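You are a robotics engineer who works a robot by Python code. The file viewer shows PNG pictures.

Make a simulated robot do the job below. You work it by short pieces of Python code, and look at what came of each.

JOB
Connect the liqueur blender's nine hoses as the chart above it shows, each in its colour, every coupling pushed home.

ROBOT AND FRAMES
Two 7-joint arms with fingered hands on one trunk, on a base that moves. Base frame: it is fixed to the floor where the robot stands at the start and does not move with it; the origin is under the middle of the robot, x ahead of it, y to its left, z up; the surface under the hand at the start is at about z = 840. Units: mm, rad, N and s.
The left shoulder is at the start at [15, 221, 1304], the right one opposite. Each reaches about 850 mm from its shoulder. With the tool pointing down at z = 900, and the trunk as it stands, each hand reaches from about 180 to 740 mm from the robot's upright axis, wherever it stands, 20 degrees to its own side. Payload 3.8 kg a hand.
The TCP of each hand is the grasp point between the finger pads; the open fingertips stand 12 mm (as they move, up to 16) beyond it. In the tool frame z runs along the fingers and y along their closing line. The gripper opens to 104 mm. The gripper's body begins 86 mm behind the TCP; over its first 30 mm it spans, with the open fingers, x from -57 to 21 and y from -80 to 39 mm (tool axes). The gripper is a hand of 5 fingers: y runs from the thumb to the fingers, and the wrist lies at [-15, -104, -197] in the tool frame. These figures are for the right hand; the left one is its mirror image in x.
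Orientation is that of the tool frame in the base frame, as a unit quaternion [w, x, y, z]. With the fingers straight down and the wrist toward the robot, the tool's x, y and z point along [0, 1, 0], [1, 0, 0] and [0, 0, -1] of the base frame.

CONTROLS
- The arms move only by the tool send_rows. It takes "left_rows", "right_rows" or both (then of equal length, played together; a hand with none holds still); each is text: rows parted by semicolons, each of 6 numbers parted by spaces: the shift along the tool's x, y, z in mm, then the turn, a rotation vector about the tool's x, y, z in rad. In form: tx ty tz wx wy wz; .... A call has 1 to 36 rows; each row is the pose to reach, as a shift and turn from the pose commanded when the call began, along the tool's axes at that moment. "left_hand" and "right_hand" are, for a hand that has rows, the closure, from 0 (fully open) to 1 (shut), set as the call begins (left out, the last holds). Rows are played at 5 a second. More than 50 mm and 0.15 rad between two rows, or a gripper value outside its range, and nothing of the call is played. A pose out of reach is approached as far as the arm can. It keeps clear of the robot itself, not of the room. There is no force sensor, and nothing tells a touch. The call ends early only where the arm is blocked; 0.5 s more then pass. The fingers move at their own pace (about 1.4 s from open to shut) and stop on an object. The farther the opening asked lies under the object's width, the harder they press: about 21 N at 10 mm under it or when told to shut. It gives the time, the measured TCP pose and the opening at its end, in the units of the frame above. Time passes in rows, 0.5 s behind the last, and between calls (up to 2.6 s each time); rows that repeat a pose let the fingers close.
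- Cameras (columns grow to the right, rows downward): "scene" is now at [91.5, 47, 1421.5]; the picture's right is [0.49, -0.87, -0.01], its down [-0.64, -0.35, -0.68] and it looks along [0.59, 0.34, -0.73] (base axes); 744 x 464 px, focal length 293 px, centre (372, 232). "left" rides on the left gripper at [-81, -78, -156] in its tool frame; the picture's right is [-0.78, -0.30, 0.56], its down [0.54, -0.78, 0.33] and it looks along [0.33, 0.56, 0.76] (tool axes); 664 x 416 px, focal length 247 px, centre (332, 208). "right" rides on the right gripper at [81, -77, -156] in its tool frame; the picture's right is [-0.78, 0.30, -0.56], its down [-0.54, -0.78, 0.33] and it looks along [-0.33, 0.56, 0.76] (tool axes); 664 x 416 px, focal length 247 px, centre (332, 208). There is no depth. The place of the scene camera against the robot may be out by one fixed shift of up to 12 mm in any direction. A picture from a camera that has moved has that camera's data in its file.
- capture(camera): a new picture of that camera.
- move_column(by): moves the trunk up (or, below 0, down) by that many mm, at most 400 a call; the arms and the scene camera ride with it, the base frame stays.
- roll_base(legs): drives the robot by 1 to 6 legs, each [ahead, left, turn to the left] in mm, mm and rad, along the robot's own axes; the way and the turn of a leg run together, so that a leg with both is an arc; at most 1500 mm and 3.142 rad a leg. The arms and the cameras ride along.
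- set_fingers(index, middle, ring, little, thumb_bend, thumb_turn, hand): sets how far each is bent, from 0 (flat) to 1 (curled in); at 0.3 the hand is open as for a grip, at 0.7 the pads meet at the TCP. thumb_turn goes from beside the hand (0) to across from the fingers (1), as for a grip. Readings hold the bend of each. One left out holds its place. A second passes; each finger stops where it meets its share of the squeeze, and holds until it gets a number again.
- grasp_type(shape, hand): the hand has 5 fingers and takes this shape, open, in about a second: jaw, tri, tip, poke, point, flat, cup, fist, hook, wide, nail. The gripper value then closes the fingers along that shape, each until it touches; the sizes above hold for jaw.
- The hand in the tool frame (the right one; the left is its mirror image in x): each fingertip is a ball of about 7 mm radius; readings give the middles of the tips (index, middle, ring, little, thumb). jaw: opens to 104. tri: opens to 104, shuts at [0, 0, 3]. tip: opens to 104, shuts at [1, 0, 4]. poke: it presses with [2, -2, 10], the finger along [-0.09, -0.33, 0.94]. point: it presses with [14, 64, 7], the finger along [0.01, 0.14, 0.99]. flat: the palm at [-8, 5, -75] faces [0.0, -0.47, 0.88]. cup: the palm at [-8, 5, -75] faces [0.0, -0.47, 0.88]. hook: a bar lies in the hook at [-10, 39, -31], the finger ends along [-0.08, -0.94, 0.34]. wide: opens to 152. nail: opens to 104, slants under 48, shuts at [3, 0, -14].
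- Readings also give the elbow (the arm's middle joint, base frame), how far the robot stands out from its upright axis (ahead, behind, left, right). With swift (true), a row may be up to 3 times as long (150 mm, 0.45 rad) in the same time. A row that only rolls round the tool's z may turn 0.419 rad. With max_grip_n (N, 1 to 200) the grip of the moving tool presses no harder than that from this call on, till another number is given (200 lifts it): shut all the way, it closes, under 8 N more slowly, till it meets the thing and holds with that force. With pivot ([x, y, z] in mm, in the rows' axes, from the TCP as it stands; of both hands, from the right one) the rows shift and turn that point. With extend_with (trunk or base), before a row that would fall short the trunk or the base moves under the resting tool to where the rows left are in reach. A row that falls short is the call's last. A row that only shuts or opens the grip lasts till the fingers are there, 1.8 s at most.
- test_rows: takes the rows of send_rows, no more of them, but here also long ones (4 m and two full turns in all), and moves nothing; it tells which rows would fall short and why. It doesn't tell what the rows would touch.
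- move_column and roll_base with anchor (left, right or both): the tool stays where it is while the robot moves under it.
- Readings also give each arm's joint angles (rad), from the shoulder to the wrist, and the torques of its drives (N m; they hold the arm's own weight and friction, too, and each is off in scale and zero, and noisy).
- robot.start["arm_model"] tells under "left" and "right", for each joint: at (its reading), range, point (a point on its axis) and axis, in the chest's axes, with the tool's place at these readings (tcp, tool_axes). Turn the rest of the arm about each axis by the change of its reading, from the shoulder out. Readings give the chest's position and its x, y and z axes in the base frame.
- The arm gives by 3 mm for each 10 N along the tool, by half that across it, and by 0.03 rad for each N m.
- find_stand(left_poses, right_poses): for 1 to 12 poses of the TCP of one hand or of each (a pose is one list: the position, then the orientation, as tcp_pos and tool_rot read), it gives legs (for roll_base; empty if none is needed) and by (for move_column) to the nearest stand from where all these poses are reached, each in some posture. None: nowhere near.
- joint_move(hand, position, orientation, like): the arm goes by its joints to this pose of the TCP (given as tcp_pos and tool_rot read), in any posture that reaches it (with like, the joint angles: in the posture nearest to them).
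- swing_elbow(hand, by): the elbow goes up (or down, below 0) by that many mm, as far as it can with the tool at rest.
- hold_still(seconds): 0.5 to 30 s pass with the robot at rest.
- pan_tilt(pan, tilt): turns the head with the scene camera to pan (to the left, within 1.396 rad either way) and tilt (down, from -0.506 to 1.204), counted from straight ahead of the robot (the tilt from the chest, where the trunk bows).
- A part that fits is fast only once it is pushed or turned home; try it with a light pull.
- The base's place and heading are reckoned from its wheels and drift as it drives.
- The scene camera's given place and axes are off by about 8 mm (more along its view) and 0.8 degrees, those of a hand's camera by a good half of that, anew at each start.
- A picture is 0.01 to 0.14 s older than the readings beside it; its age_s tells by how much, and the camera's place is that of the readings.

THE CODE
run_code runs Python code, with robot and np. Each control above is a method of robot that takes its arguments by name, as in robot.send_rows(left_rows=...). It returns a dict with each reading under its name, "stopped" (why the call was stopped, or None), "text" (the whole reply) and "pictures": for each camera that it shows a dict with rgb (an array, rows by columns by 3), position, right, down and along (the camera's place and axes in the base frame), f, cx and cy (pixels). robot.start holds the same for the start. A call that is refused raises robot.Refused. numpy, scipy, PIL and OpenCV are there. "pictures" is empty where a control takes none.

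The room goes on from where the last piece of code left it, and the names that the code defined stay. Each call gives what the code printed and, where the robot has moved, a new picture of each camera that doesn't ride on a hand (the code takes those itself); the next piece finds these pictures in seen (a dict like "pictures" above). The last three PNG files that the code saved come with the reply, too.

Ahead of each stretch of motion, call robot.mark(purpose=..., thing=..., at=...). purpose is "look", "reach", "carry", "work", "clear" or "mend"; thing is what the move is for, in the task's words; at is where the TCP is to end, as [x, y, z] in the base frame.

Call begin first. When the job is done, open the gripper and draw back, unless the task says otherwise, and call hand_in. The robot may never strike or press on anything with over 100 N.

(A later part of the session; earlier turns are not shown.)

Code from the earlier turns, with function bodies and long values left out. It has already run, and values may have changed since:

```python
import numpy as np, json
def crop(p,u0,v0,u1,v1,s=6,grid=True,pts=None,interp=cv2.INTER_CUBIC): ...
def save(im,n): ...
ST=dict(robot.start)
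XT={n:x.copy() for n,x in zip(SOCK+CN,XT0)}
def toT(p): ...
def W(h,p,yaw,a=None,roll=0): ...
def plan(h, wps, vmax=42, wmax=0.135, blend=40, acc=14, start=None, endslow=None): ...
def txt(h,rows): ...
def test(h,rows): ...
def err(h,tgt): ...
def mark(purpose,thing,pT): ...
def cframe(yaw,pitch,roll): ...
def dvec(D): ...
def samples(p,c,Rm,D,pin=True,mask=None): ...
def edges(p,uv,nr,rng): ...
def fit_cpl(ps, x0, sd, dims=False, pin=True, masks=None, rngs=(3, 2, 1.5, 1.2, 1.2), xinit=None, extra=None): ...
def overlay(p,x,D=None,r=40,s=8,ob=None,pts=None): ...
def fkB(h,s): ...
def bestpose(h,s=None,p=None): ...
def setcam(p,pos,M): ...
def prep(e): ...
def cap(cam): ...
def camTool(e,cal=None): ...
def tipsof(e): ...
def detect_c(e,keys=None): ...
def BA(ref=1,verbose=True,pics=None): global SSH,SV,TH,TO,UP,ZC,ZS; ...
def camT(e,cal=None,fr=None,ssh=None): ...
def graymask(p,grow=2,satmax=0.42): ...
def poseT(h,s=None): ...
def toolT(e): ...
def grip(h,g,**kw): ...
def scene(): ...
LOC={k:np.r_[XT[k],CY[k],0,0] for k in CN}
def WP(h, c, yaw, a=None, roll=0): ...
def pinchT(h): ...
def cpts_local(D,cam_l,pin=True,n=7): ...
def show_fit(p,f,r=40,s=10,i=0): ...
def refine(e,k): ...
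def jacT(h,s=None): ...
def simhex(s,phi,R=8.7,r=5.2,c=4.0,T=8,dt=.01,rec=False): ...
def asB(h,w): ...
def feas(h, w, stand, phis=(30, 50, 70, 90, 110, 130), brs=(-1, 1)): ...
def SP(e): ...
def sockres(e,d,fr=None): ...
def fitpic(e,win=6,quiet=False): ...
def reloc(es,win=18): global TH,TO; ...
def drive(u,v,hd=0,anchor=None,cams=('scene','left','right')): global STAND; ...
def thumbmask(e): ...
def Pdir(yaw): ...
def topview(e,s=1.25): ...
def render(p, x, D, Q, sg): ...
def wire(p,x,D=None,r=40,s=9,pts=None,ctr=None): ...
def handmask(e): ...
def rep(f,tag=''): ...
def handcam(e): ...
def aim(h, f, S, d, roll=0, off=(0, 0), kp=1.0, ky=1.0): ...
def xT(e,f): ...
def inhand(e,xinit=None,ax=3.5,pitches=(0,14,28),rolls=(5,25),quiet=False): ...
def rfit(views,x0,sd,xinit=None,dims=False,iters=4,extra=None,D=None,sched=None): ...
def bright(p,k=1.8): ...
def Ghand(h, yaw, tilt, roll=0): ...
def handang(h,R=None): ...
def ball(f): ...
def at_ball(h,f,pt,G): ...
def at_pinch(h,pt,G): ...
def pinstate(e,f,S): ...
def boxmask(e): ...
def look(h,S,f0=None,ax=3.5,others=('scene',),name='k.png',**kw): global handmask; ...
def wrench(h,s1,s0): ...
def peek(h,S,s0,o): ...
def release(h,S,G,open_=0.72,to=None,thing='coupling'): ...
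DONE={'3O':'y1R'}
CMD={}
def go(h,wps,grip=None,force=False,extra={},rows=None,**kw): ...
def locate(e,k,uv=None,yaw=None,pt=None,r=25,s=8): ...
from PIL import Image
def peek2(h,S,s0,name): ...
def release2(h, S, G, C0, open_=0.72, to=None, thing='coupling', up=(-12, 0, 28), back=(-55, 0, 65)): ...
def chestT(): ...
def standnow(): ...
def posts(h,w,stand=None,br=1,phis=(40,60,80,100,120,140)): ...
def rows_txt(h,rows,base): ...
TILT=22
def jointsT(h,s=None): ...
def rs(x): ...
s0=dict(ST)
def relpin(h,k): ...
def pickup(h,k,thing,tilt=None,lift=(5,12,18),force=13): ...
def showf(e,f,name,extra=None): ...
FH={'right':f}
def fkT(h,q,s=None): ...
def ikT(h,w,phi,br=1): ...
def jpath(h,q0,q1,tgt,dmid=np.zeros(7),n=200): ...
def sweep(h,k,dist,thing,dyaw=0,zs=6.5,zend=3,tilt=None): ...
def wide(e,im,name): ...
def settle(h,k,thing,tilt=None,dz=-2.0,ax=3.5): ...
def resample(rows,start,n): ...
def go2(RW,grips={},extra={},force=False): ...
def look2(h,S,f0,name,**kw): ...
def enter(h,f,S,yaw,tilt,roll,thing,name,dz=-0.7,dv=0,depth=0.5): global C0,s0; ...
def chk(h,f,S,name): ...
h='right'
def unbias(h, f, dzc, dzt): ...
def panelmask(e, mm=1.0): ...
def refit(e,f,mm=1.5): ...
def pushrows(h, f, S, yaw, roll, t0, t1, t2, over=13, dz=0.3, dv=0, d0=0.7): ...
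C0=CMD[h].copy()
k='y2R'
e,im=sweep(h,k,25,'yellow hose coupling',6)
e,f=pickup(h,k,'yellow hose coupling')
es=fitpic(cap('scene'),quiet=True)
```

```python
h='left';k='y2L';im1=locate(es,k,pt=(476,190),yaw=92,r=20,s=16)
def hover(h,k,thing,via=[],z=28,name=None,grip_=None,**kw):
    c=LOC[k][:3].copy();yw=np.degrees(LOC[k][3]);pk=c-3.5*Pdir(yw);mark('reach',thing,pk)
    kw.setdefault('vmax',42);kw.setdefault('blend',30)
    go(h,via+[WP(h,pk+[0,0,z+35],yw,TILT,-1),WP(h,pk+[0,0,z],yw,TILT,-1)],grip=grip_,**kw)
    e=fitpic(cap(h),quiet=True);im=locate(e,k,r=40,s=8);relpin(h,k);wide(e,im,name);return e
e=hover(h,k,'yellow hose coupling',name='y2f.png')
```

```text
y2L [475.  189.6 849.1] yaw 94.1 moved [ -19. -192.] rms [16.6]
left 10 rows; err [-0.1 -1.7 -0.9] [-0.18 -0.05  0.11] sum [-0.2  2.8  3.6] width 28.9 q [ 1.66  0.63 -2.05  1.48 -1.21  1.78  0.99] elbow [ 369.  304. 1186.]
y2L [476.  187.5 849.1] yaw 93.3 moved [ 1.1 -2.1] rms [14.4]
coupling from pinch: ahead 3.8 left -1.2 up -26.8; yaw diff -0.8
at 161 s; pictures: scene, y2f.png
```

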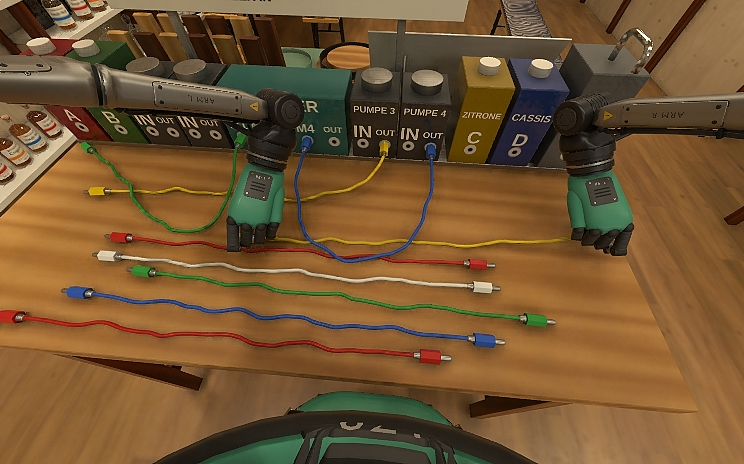

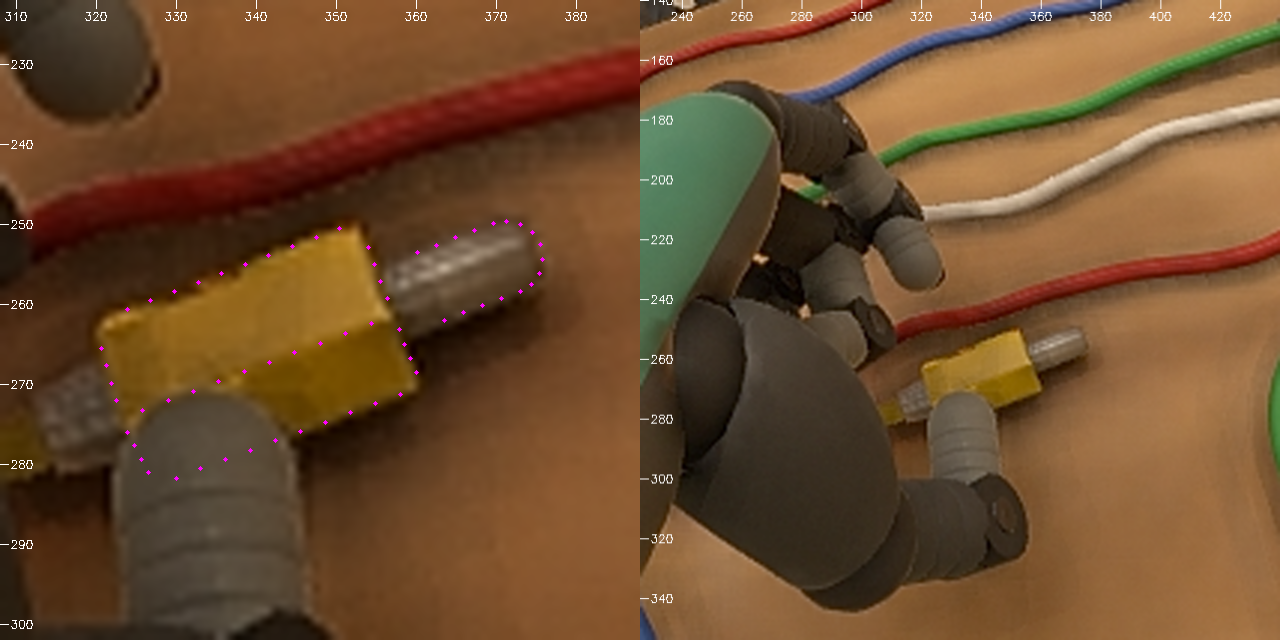

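```python
e,im=sweep(h,k,30,'yellow hose coupling',-10);wide(e,im,'y2g.png')
d=LOC[k][:3]-pinchT(h)
if np.linalg.norm(d[:2])<9 and abs(np.degrees(LOC[k][3])-handang(h)[0])<12:
    settle(h,k,'yellow hose coupling',ax=5.5)
    e,f=pickup(h,k,'yellow hose coupling');showf(e,f,'y2h.png');FH[h]=f
```

```text
left 12 rows; err [-1.8  2.5  0.1] [-0.17  0.15 -0.33] sum [-2.   5.3  3.7] width 28.9 q [ 1.62  0.52 -2.09  1.35 -1.31  1.77  0.79] elbow [ 384.  278. 1180.]
y2L [502.2 188.5 849.1] yaw 82.8 moved [26.2  0.9] rms [13.3]
coupling from pinch: ahead 0.6 left 3.1 up -2.9; yaw diff -0.2
left 3 rows; err [-0.7  0.6  1.7] [0.26 0.   0.33] sum [-2.7  5.9  5.4] width 28.9 q [ 1.61  0.51 -2.09  1.36 -1.31  1.77  0.81] elbow [ 384.  274. 1177.]
coupling from pinch: ahead 5.1 left -0.7 up 0.3; yaw diff -0.3
width 13.6 tips [-4.8, 13.0, -13.8] [-3.0, -15.9, -14.8] [0.74, 0.97, 0.99, 1.0, 0.5, 1.0]
left 3 rows; err [-0.9  0.8 -1.2] [ 0.01  0.04 -0.01] sum [-3.6  6.7  4.2] width 13.5 q [ 1.64  0.53 -2.08  1.39 -1.3   1.79  0.82] elbow [ 380.  278. 1186.]
 lifted: width 13.5 [-3.2, 13.7, -13.4] [-3.0, -15.9, -14.8]
   starts: [(13.6, -2, 9), (13.6, -2, 9), (13.6, -2, 9), (13.6, -2, 9), (13.6, -2, 69), (13.6, -2, 69)]
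hand tip [35.1  0.2 -1.4] [ 5.1  0.3 -0.5] ypr [-0.1 -1.6  9.2] sd [0.1 0.2 0.5] [0.4 0.7 0.5] rms [13.7]
at 167 s; pictures: scene, y2g.png, y2h.png
```

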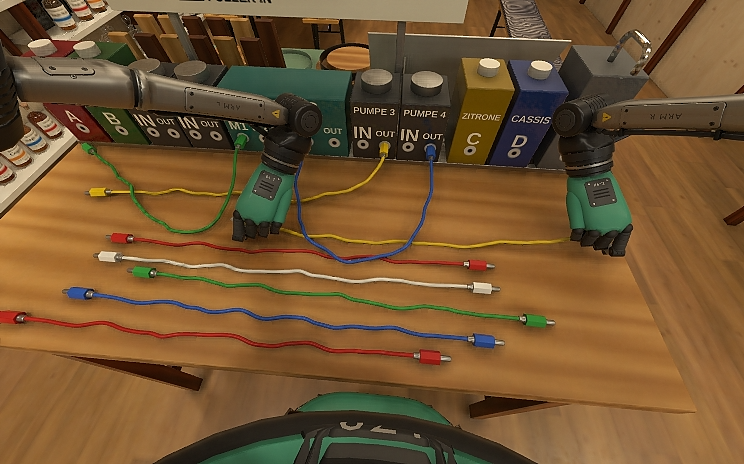

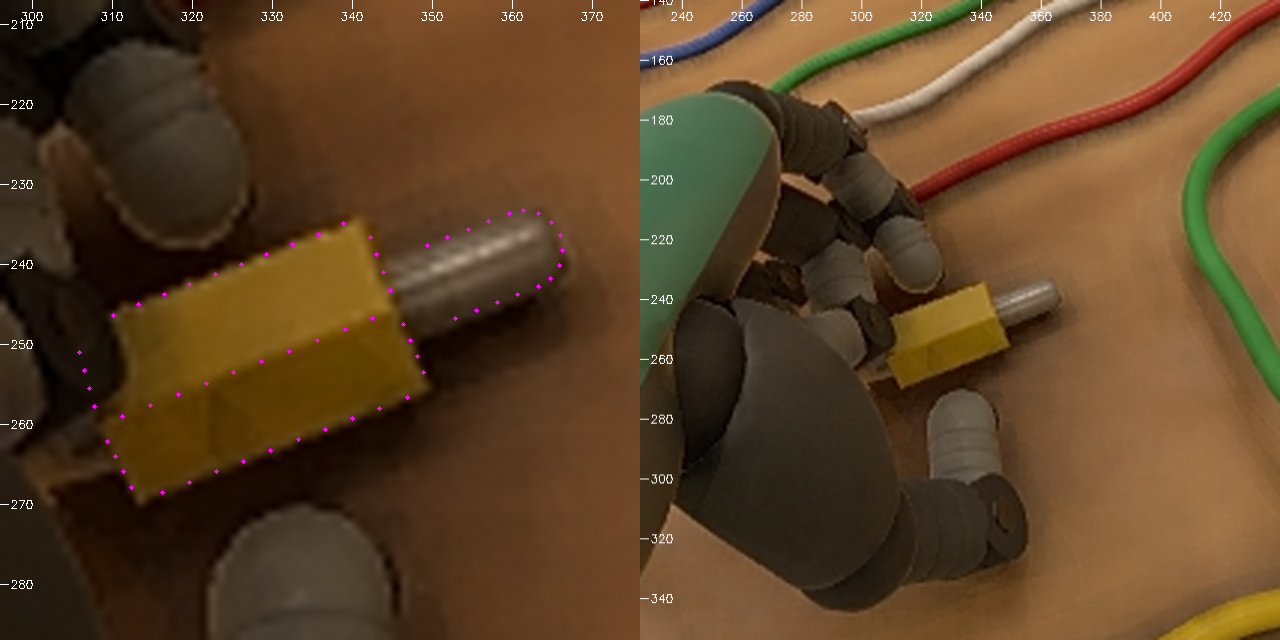

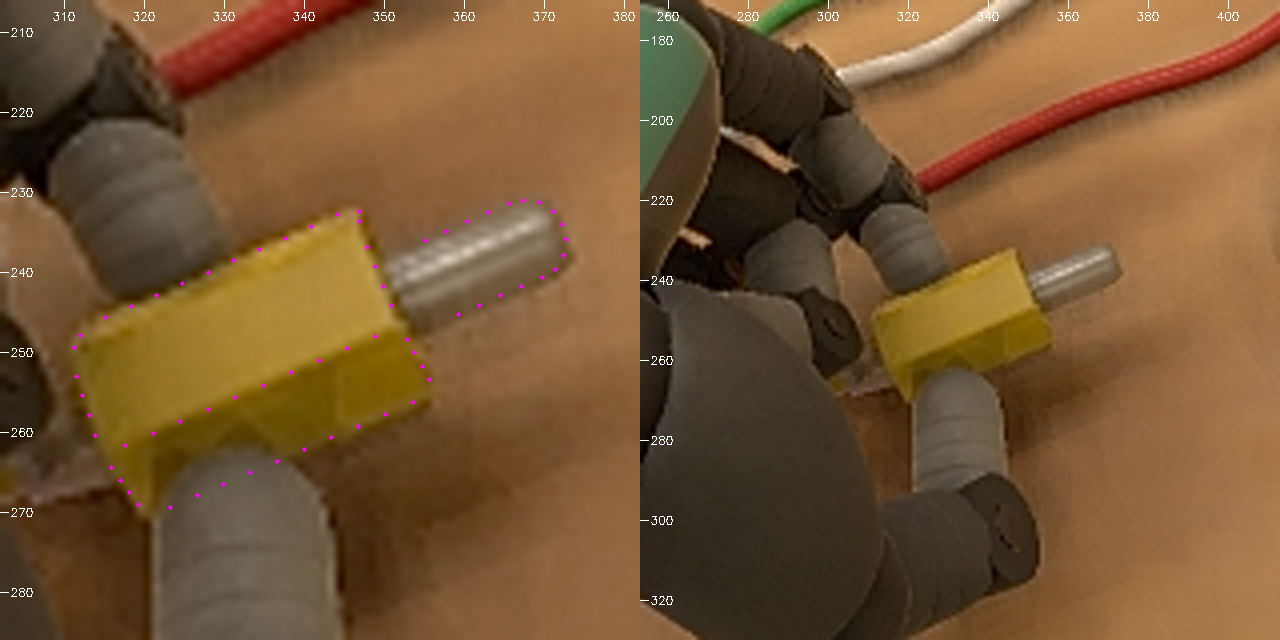

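```python
grip(h,1.0,max_grip_n=14)
mark('carry','yellow hose',[400,176,940])
rl=plan('left',[WP('left',[494,180,900],86,26,-1),WP('left',[470,176,935],90,31,-1),WP('left',[395,174,940],90,31,-1)],vmax=24,acc=8,blend=25)
rr=plan('right',[WP('right',[510,-432,902],-88,26,-1),WP('right',[482,-430,935],-90,31,-1),WP('right',[405,-430,940],-90,31,-1)],vmax=24,acc=8,blend=25)
go2({'left':rl,'right':rr})
es=fitpic(cap('scene'),quiet=True);save(crop(bright(es['p'],1.1),200,120,640,330,3),'y2i.png')
```

```text
width 11.6 tips [-2.8, 11.6, -12.6] [-1.7, -16.4, -14.1] [0.74, 1.0, 1.0, 1.0, 0.5, 1.0]
left 10 rows; err [-0.9  1.   1. ] [-0.19 -0.21 -0.09] sum [-4.5  7.7  5.2] width 11.1 q [ 1.81  0.71 -2.1   1.9  -1.17  1.84  1.3 ]
right 10 rows; err [-0.8  2.  -1. ] [-0.01  0.05 -0.12] sum [-3.9 -0.8 -3.8] width 10.5 q [ 1.93  0.98 -2.26  1.89 -1.36  1.9   1.02]
at 170 s; pictures: scene, y2i.png
```

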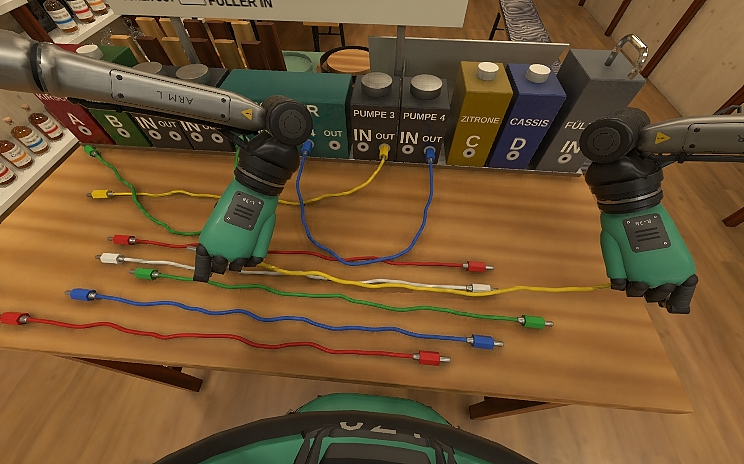

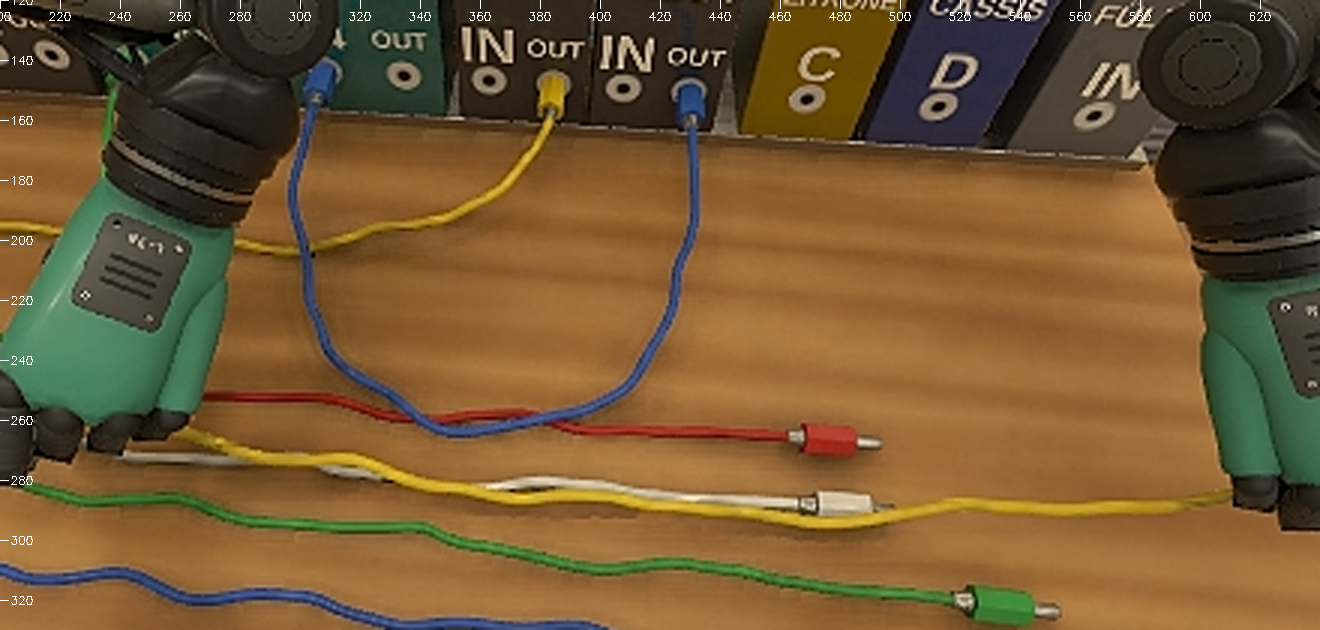

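```python
h='left';S=XT['3I'].copy();f=FH[h];f['x'][4]=np.radians(4);ROLL=17;G=Ghand(h,0,24,ROLL)
mark('carry','yellow hose coupling',S+[-19,0,0])
rl=plan(h,[WP(h,[500,150,955],75,30,2),WP(h,[585,60,945],35,26,10),at_ball(h,f,S+[-42,6,10],Ghand(h,4,24,ROLL)),at_ball(h,f,S+[-17,0,1],G)],vmax=30,acc=10,blend=35,endslow=(10,6))
rr=plan('right',[WP('right',[495,-452,952],-85,30,-1),WP('right',[540,-450,935],-74,27,-1),WP('right',[548,-445,910],-68,25,-1)],vmax=30,blend=20)
go2({'left':rl,'right':rr})
f=look2(h,S,f,'y2j.png');print(ST['left_fingertips'][0],ST['left_fingertips'][4])
save(crop(bright(f['e']['p'],1.3),220,140,480,400,4),'y2k.png')
```

```text
left 18 rows; err [ 0.3  0.8 -0.3] [ 0.01 -0.04 -0.13] sum [-4.2  8.5  4.9] width 10.6 q [ 1.73  0.21 -2.11  1.38 -1.87  1.31 -0.09]
right 18 rows; err [-0.4  0.6  2. ] [ 0.09 -0.08  0.1 ] sum [-4.3 -0.2 -1.8] width 10.4 q [ 1.79  0.7  -2.21  1.4  -1.55  1.8   0.39]
  left sockets ['MO', '3I'] rms 0.03 dp [ 0.5 -0.5  0.1] [0.4 0.4 0.5]
hand tip [35.1  0.8 -0.9] [ 5.1  1.2 -1.2] ypr [-0.8  0.5 13.3] sd [0.1 0.2 0.4] [0.3 0.5 0.6] rms [21.9] 
  tip-socket [-11.9   0.2  -2.3] pin yaw,pitch [1.8 9.4] pinch-socket [-46.8  -1.7  -5.9] hand [-0.2 24.1 17. ]
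[-3.2, 12.5, -12.2] [-2.9, -13.9, -15.3]
at 174 s; pictures: scene, y2j.png, y2k.png
```

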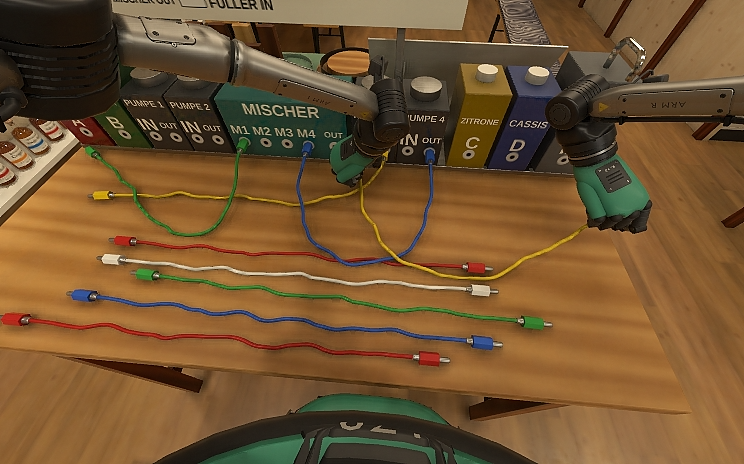

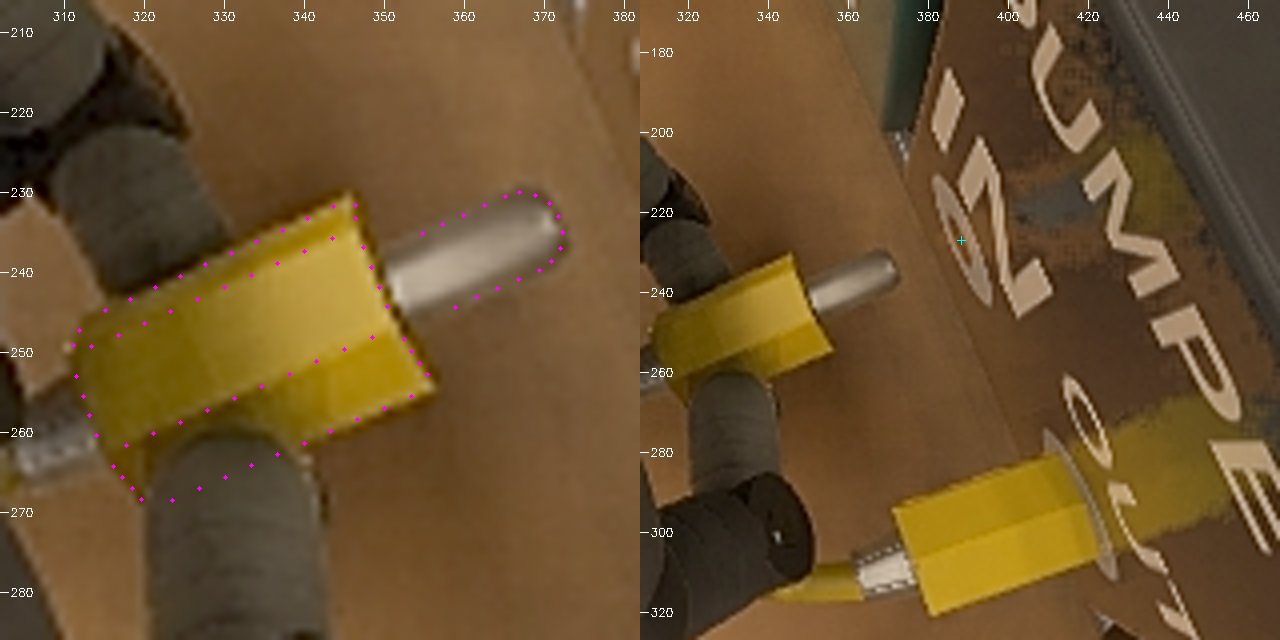

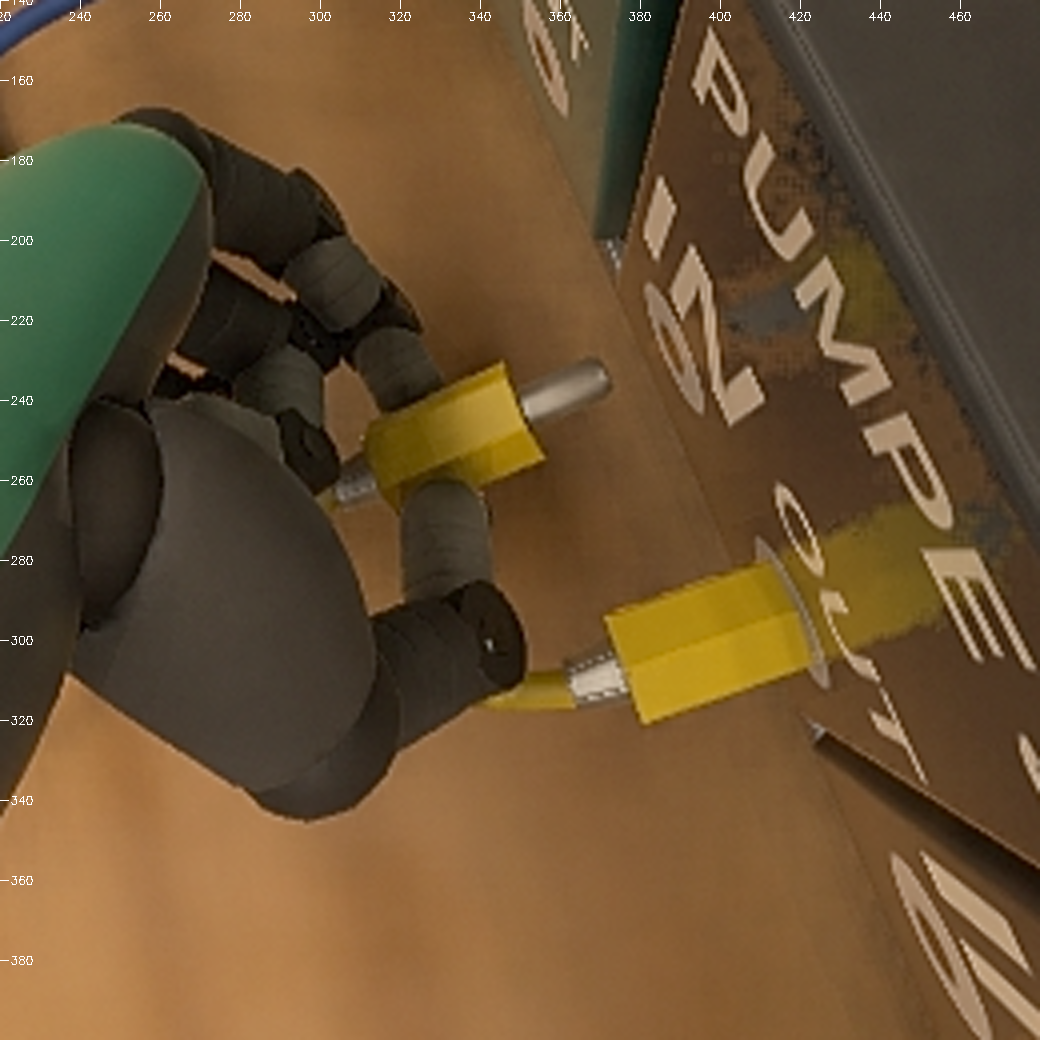

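```python
e=enter(h,f,S,-1.5,24,ROLL,'yellow hose coupling','y2l.png',dz=0.7,depth=0.8)
```

```text
left 5 rows; err [-0.2  0.  -1.2] [0.09 0.2  0.33] sum [-4.4  8.5  3.7] width 10.7 q [ 1.69  0.21 -2.05  1.3  -1.9   1.32 -0.18] elbow [ 408.  191. 1204.]
  tip-socket [ 3.8 -0.2 -0.9] pin yaw,pitch [0.8 9.2] pinch-socket [-31.   -1.5  -4.4] hand [-1.1 23.8 17. ]
[ 1.7 -0.4  1.4] [-3.2, 12.5, -12.2] [-2.0, -13.9, -14.8]
at 176 s; pictures: scene, y2l.png
```

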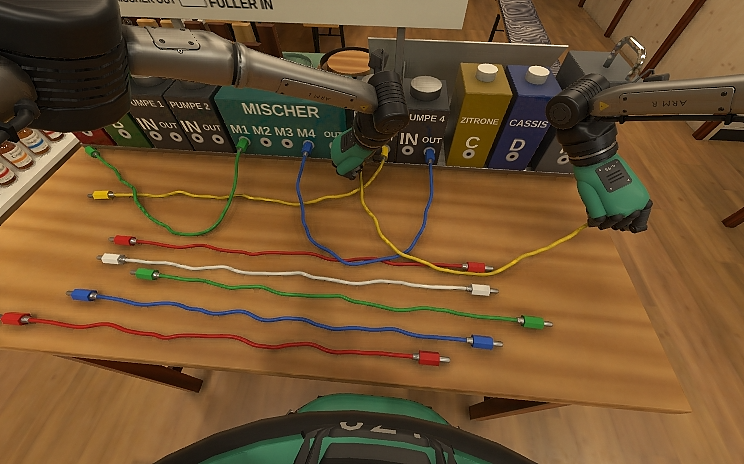

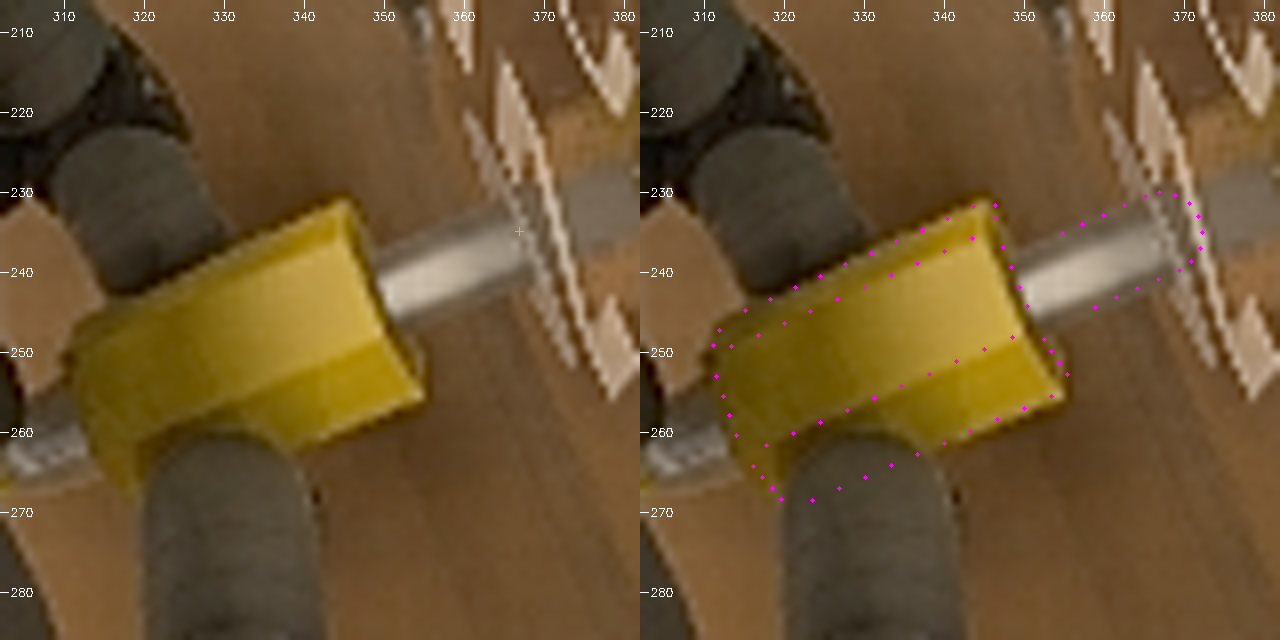

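```python
def push(h,f,S,yaw,tilt,roll,thing,name,t1=19,t2=28,**kw):
    global C0
    C0=CMD[h].copy();mark('work',thing,S+[-15,0,0])
    go(h,None,rows=pushrows(h,f,S,yaw,roll,tilt,t1,t2,**kw),grip=1.0,extra=dict(max_grip_n=200))
    return peek2(h,S,s0,name)
e=push(h,f,S,-1,24,ROLL,'yellow hose coupling','y2m.png',dz=0.7)
```

```text
left 9 rows; err [-9.3 -0.4 -0.9] [ 0.06  0.36 -0.11] sum [-13.7   8.1   2.8] width 9.4 q [ 1.68  0.18 -2.06  1.25 -1.93  1.3  -0.14] elbow [ 410.  181. 1205.]
pinch-socket [-15.2  -1.7   0.7] force [20.2 -2.   2.9] w 9.4 [-3.2, 12.4, -13.8] [0.1, -12.5, -15.9]
at 178 s; pictures: scene, y2m.png
```

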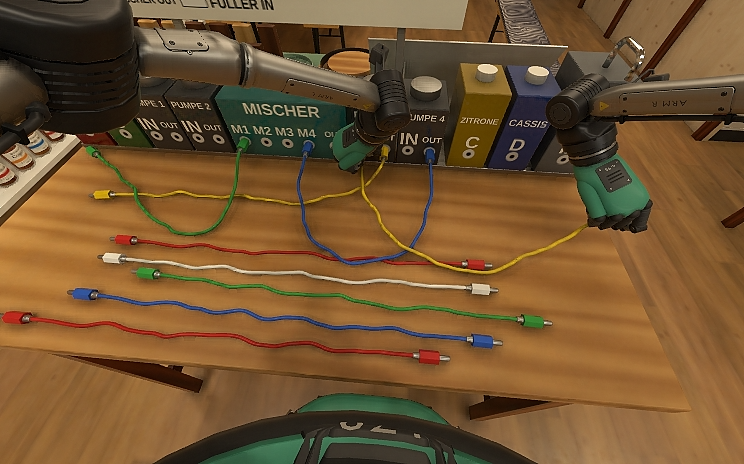

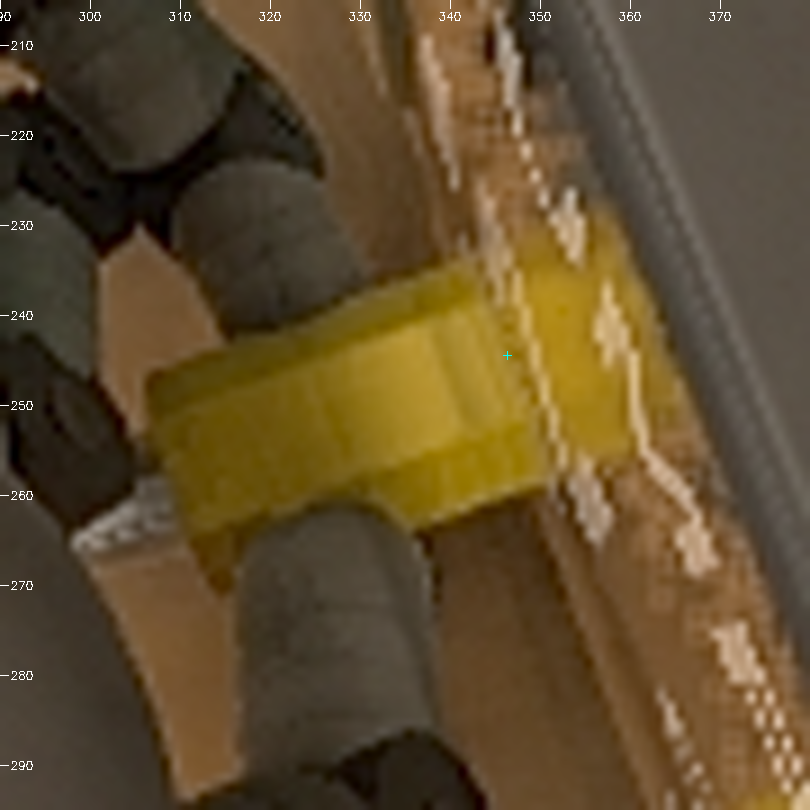

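```python
DONE['3I']='y2L'
release2('left',S,Ghand('left',-1,28,ROLL),C0,to=[WP('left',[560,150,990],30,24,5),WP('left',[520,260,990],65,22)],thing='yellow hose coupling')
h='right';S=XT['C'].copy();f=FH[h];f['x'][4]=np.radians(4);G=Ghand(h,0,24,0)
mark('carry','yellow hose coupling',S+[-19,0,0])
wps=[WP(h,[580,-410,945],-52,25),WP(h,[620,-315,945],-22,24),at_ball(h,f,S+[-40,-6,10],Ghand(h,-3,24,0)),at_ball(h,f,S+[-18,0,0],G)]
rows=plan(h,wps,vmax=30,acc=10,blend=30,endslow=(10,6))
for r_ in rows[::2]+rows[-1:]:print((r_[0]+r_[1]@[-15,-104,-197]).round(),(r_[0]+r_[1]@[81,-77,-156]).round())
for t in(24,19,28):P,R=at_pinch(h,S+[-13,0,0],Ghand(h,0,t,0));print(t,(P+R@[81,-77,-156]).round())
```

```text
left 20 rows; err [7.2 1.6 0.7] [ 0.07 -0.41  0.01] sum [-6.5  9.7  3.5] width 28.4 q [ 1.92  0.79 -2.08  1.66 -1.48  1.98  0.49] elbow [ 336.  346. 1255.]
[ 609. -313. 1071.] [ 626. -420. 1075.]
[ 605. -282. 1094.] [ 641. -384. 1098.]
[ 592. -235. 1103.] [ 653. -323. 1106.]
[ 577. -193. 1104.] [ 660. -262. 1105.]
[ 560. -154. 1078.] [ 656. -204. 1080.]
[ 551. -126. 1051.] [ 654. -159. 1052.]
[ 561. -124. 1042.] [ 665. -152. 1044.]
[ 564. -124. 1040.] [ 668. -151. 1042.]
24 [ 705. -150. 1050.]
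19 [ 719. -150. 1048.]
28 [ 694. -150. 1051.]
at 183 s; pictures: scene
```

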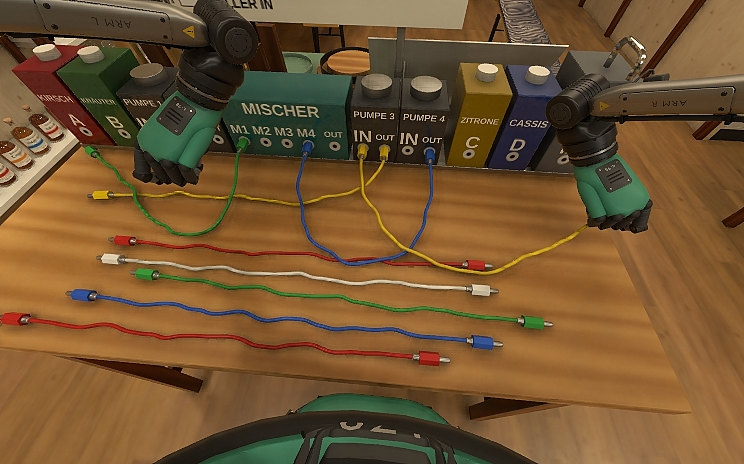

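```python
go(h,None,rows=rows)
f=look2(h,S,f,'y2n.png');print(ST[h+'_fingertips'][0],ST[h+'_fingertips'][4])
```

```text
right 14 rows; err [ 2.6  0.8 -3.9] [-0.32  0.07 -0.18] sum [-1.7  0.6 -5.7] width 10.9 q [ 1.77  0.27 -2.24  1.43 -1.96  1.45 -0.14] elbow [ 405. -341. 1220.]
  right sockets ['C', 'D'] rms 0.06 dp [ 0.7  0.8 -0.1] [-1.   1.4  1.5]
hand tip [36.3  0.5  0.7] [ 6.3 -0.5  0.3] ypr [  1.9   0.7 -13.9] sd [0.2 0.4 0.8] [0.8 1.2 1.1] rms [18.9] 
  tip-socket [-12.6   0.3  -5.8] pin yaw,pitch [1.7 9.6] pinch-socket [-48.4   0.  -11.5] hand [-0.3 23.9 -0.3]
[2.5, 12.7, -12.9] [3.6, -13.5, -15.4]
at 186 s; pictures: scene, y2n.png
```

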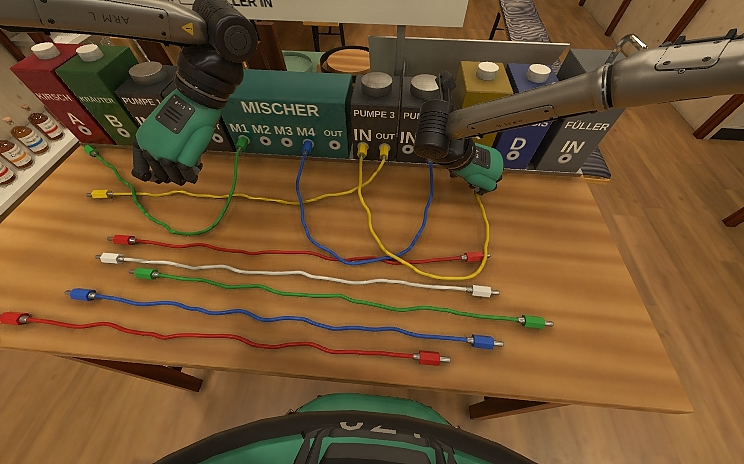

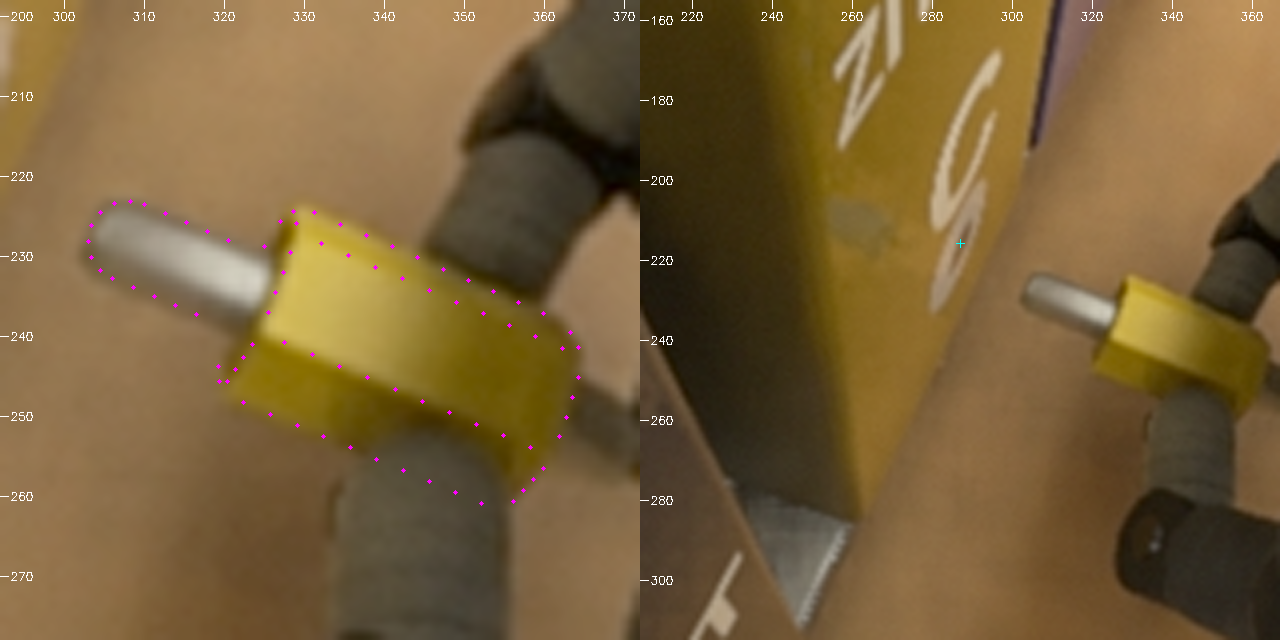

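```python
e=enter(h,f,S,-1.5,25,0,'yellow hose coupling','y2o.png',dz=0.3,depth=0.8)
```

```text
right 5 rows; err [ 0.2 -0.8  2.3] [ 0.14 -0.13  0.1 ] sum [-1.5 -0.2 -3.4] width 10.9 q [ 1.72  0.28 -2.17  1.36 -2.    1.48 -0.18] elbow [ 404. -343. 1208.]
  tip-socket [ 4.1 -0.8  3.1] pin yaw,pitch [ 0.5 10.8] pinch-socket [-31.6  -0.4  -3.3] hand [-1.4 25.   0.1]
[ 2.4 -0.3 -0.8] [2.5, 12.7, -12.9] [3.1, -13.7, -15.5]
at 187 s; pictures: scene, y2o.png
```

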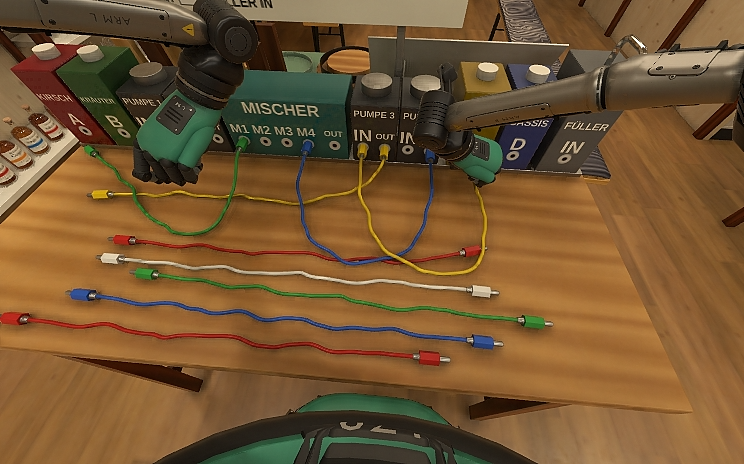

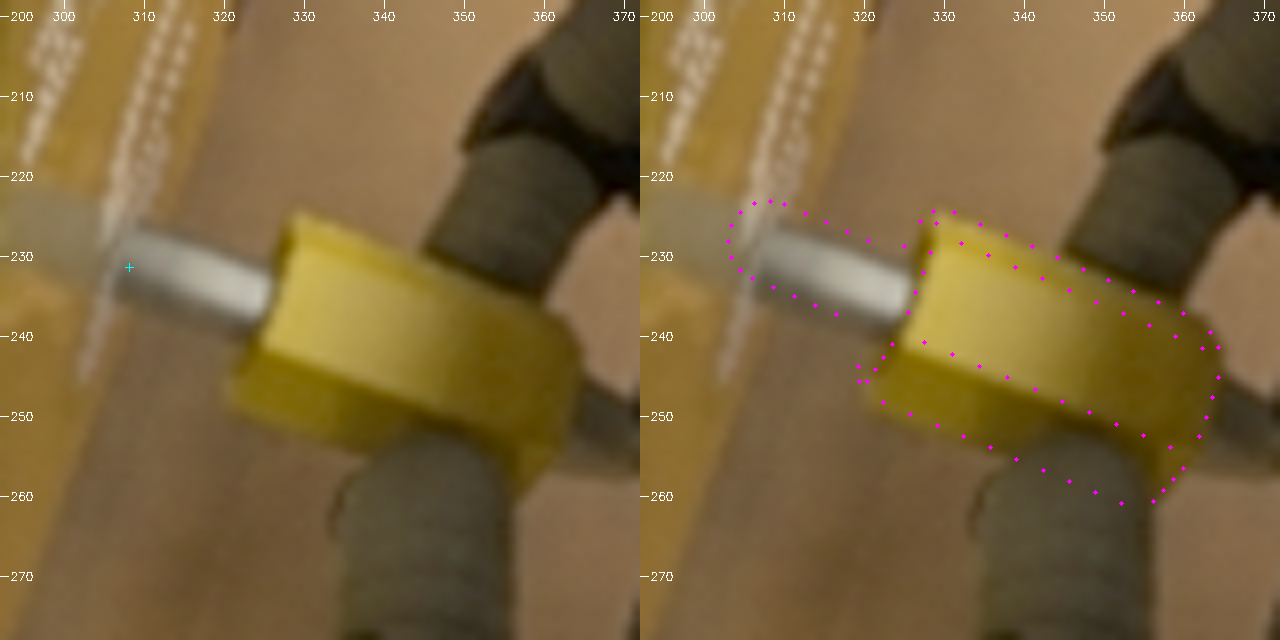

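```python
e=push(h,f,S,-0.5,25,0,'yellow hose coupling','y2p.png',t1=21,t2=29,dz=0)
```

```text
right 9 rows; err [-8.2  0.6 -0.3] [ 0.23  0.21 -0.22] sum [-9.7  0.4 -3.7] width 10.9 q [ 1.71  0.26 -2.18  1.31 -2.05  1.44 -0.16] elbow [ 405. -337. 1204.]
pinch-socket [-15.6   1.   -1.5] force [15.1 -0.3  0. ] w 10.9 [2.1, 12.1, -13.5] [1.3, -13.2, -17.3]
at 190 s; pictures: scene, y2p.png
```

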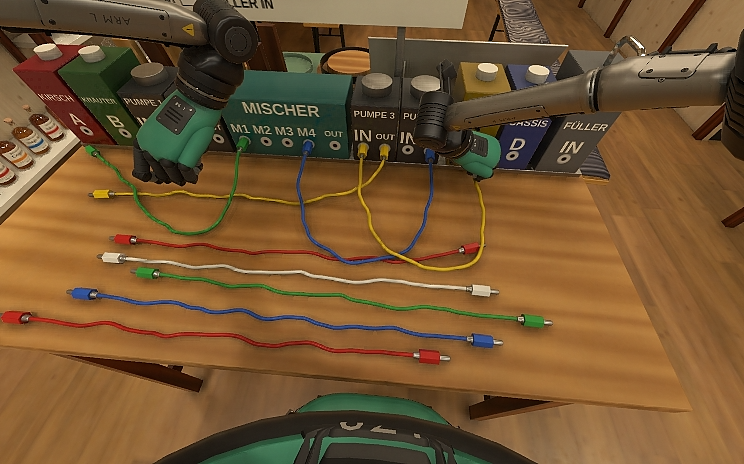

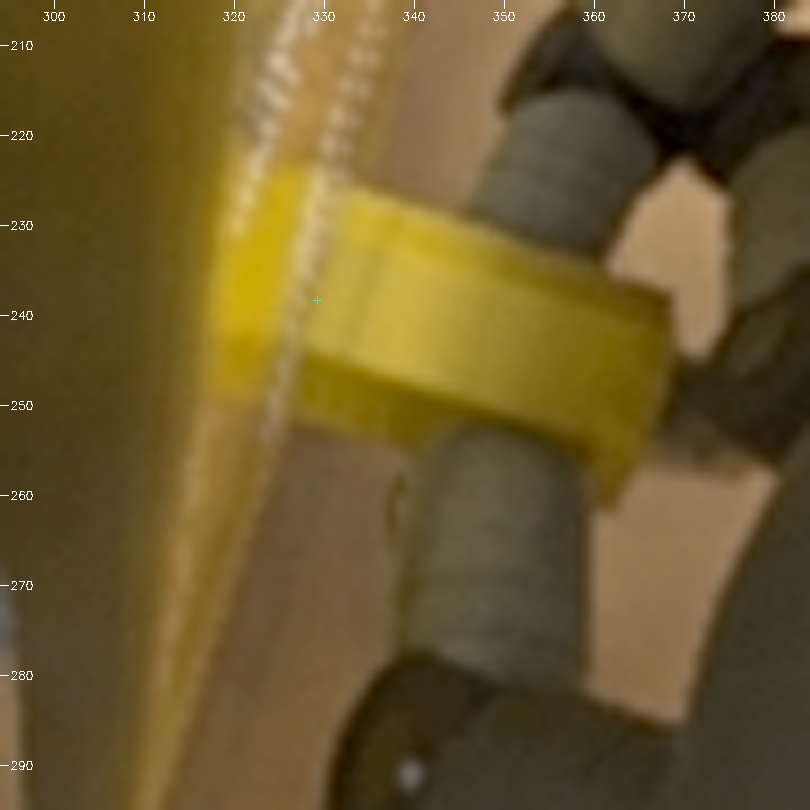

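```python
DONE['C']='y2R';v0=standnow()[1];print(standnow())
def tst(h,wps):
    r=robot.test_rows(**{h+'_rows':txt(h,wps)});return r['text'].split('\n')[0][:170]
for d in(20,-25,-60,-100):
    w=at_pinch('left',[692,v0+d,889],Ghand('left',0,22,5));print('L plug',d,feas('left',w,standnow(),phis=(80,100,120),brs=(1,)),tst('left',[WP('left',[580,100,960],20,22),w]))
for u,d in((562,300),(562,360),(457,520),(440,650),(520,400),(418,480)):
    w=WP('left',[u,v0+d,849],95,22);print('L pick',u,d,feas('left',w,standnow(),phis=(80,100,120),brs=(1,)),tst('left',[WP('left',[u,v0+d,950],90,22),w]))
for d in(-80,-40,0,40):
    w=WP('right',[480,v0+d,849],-90,22);print('R pick',d,feas('right',w,standnow(),phis=(80,100,120),brs=(1,)),tst('right',[WP('right',[560,-200,960],-30,22),WP('right',[480,v0+d,950],-90,22),w]))
for d in(-20,20,-560,-600,-640):
    w=at_pinch('right',[692,v0+d,889],Ghand('right',0,28,0));print('R plug',d,feas('right',w,standnow(),phis=(80,100,120),brs=(1,)),tst('right',[WP('right',[600,v0+d,960],0,25),w]))
```

```text
(np.float64(82.99243907118641), np.float64(-67.70679565935988), np.float64(-0.23191523641403328), 1203)
L plug 20 {1: 'm0.36 phi100 q2=-0.05 d582'} left hand would fall short: row 2 (row 2: the arm would meet the other arm; short by 120.0 mm and 0.209 rad; the last pose is in reach with the trunk moved by -100.0 mm; 
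L plug -25 {1: 'm0.17 phi80 q2=-0.23 d606'} left hand would fall short: row 2 (row 2: the arm would meet the other arm; short by 158.0 mm and 0.227 rad; the last pose is in reach with the trunk moved by -100.0 mm; 
L plug -60 far left hand would fall short: row 2 (row 2: the arm would meet the other arm; short by 188.0 mm and 0.262 rad; the last pose is in reach with the trunk moved by -150.0 mm; 
L plug -100 far left hand would fall short: row 2 (row 2: the arm would meet the other arm; short by 225.0 mm and 0.279 rad; the last pose is in reach with the trunk moved by -150.0 mm; 
L pick 562 300 {1: 'm0.21 phi120 q2=0.42 d582'} every row is in reach
L pick 562 360 {1: 'm0.21 phi120 q2=0.52 d586'} every row is in reach
L pick 457 520 {1: 'm0.27 phi120 q2=1.03 d533'} every row is in reach
L pick 440 650 {1: 'm0.35 phi120 q2=1.07 d586'} every row is in reach
L pick 520 400 {1: 'm0.27 phi120 q2=0.72 d552'} every row is in reach
L pick 418 480 {1: 'm0.13 phi120 q2=1.09 d484'} every row is in reach
R pick -80 {1: 'm0.34 phi120 q2=0.08 d549'} every row is in reach
R pick -40 {1: 'm0.31 phi120 q2=-0.04 d567'} every row is in reach
R pick 0 {1: 'm0.22 phi120 q2=-0.18 d587'} every row is in reach
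R pick 40 {1: 'm0.10 phi100 q2=-0.30 d609'} every row is in reach
R plug -20 {1: 'm0.32 phi100 q2=-0.09 d582'} every row is in reach
R plug 20 {1: 'm0.15 phi80 q2=-0.25 d604'} every row is in reach
R plug -560 {1: 'm0.46 phi100 q2=1.06 d550'} every row is in reach
R plug -600 {1: 'm0.51 phi100 q2=1.05 d568'} every row is in reach
R plug -640 {1: 'm0.58 phi100 q2=1.01 d588'} every row is in reach
at 190 s; pictures: scene
```

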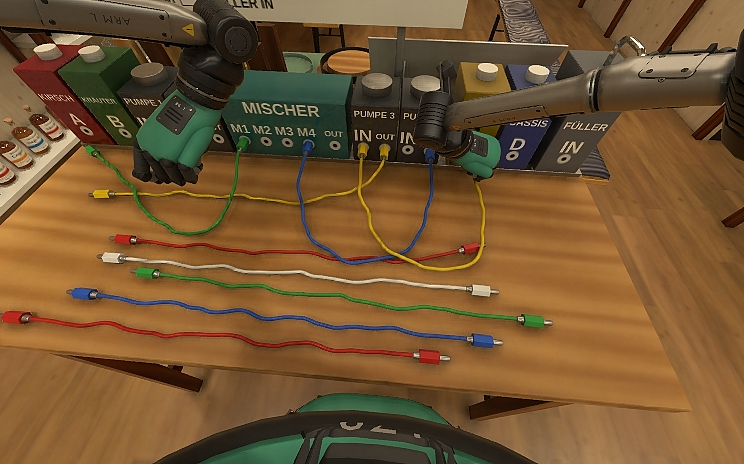

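```python
release2('right',S,Ghand('right',-0.5,29,0),C0,to=[WP('right',[530,-290,990],-55,24)],thing='yellow hose coupling')
mark('reach','red hose coupling',[457,412,849])
EE=drive(83,187)
es=EE[0];save(topview(es),'d1.png')
save(np.array(Image.fromarray(es['p']['rgb']).resize((1488,928),Image.LANCZOS)),'d2.png')
```

```text
right 18 rows; err [ 9.6  0.3 -2.8] [-0.23 -0.28  0.22] sum [-0.1  0.7 -6.5] width 28.8 q [ 1.92  0.48 -2.11  1.62 -1.39  1.91  0.56] elbow [ 379. -399. 1272.]
  scene 10 rms 0.02 [ 0.3 -0.1  0.4] [-0.   0.3 -0.7]
  left 1 rms 0.01 [ 0.4 -0.4 -0.2] [ 0.2  0.4 -0.5]
  right 3 rms 0.13 [-0.  -0.1  0.8] [1.2 0.1 0.6]
frame shift [-0.6065 -2.8353 -0.0008] robot at [ 81. 182.] 0.3
at 196 s; pictures: scene, d1.png, d2.png
```

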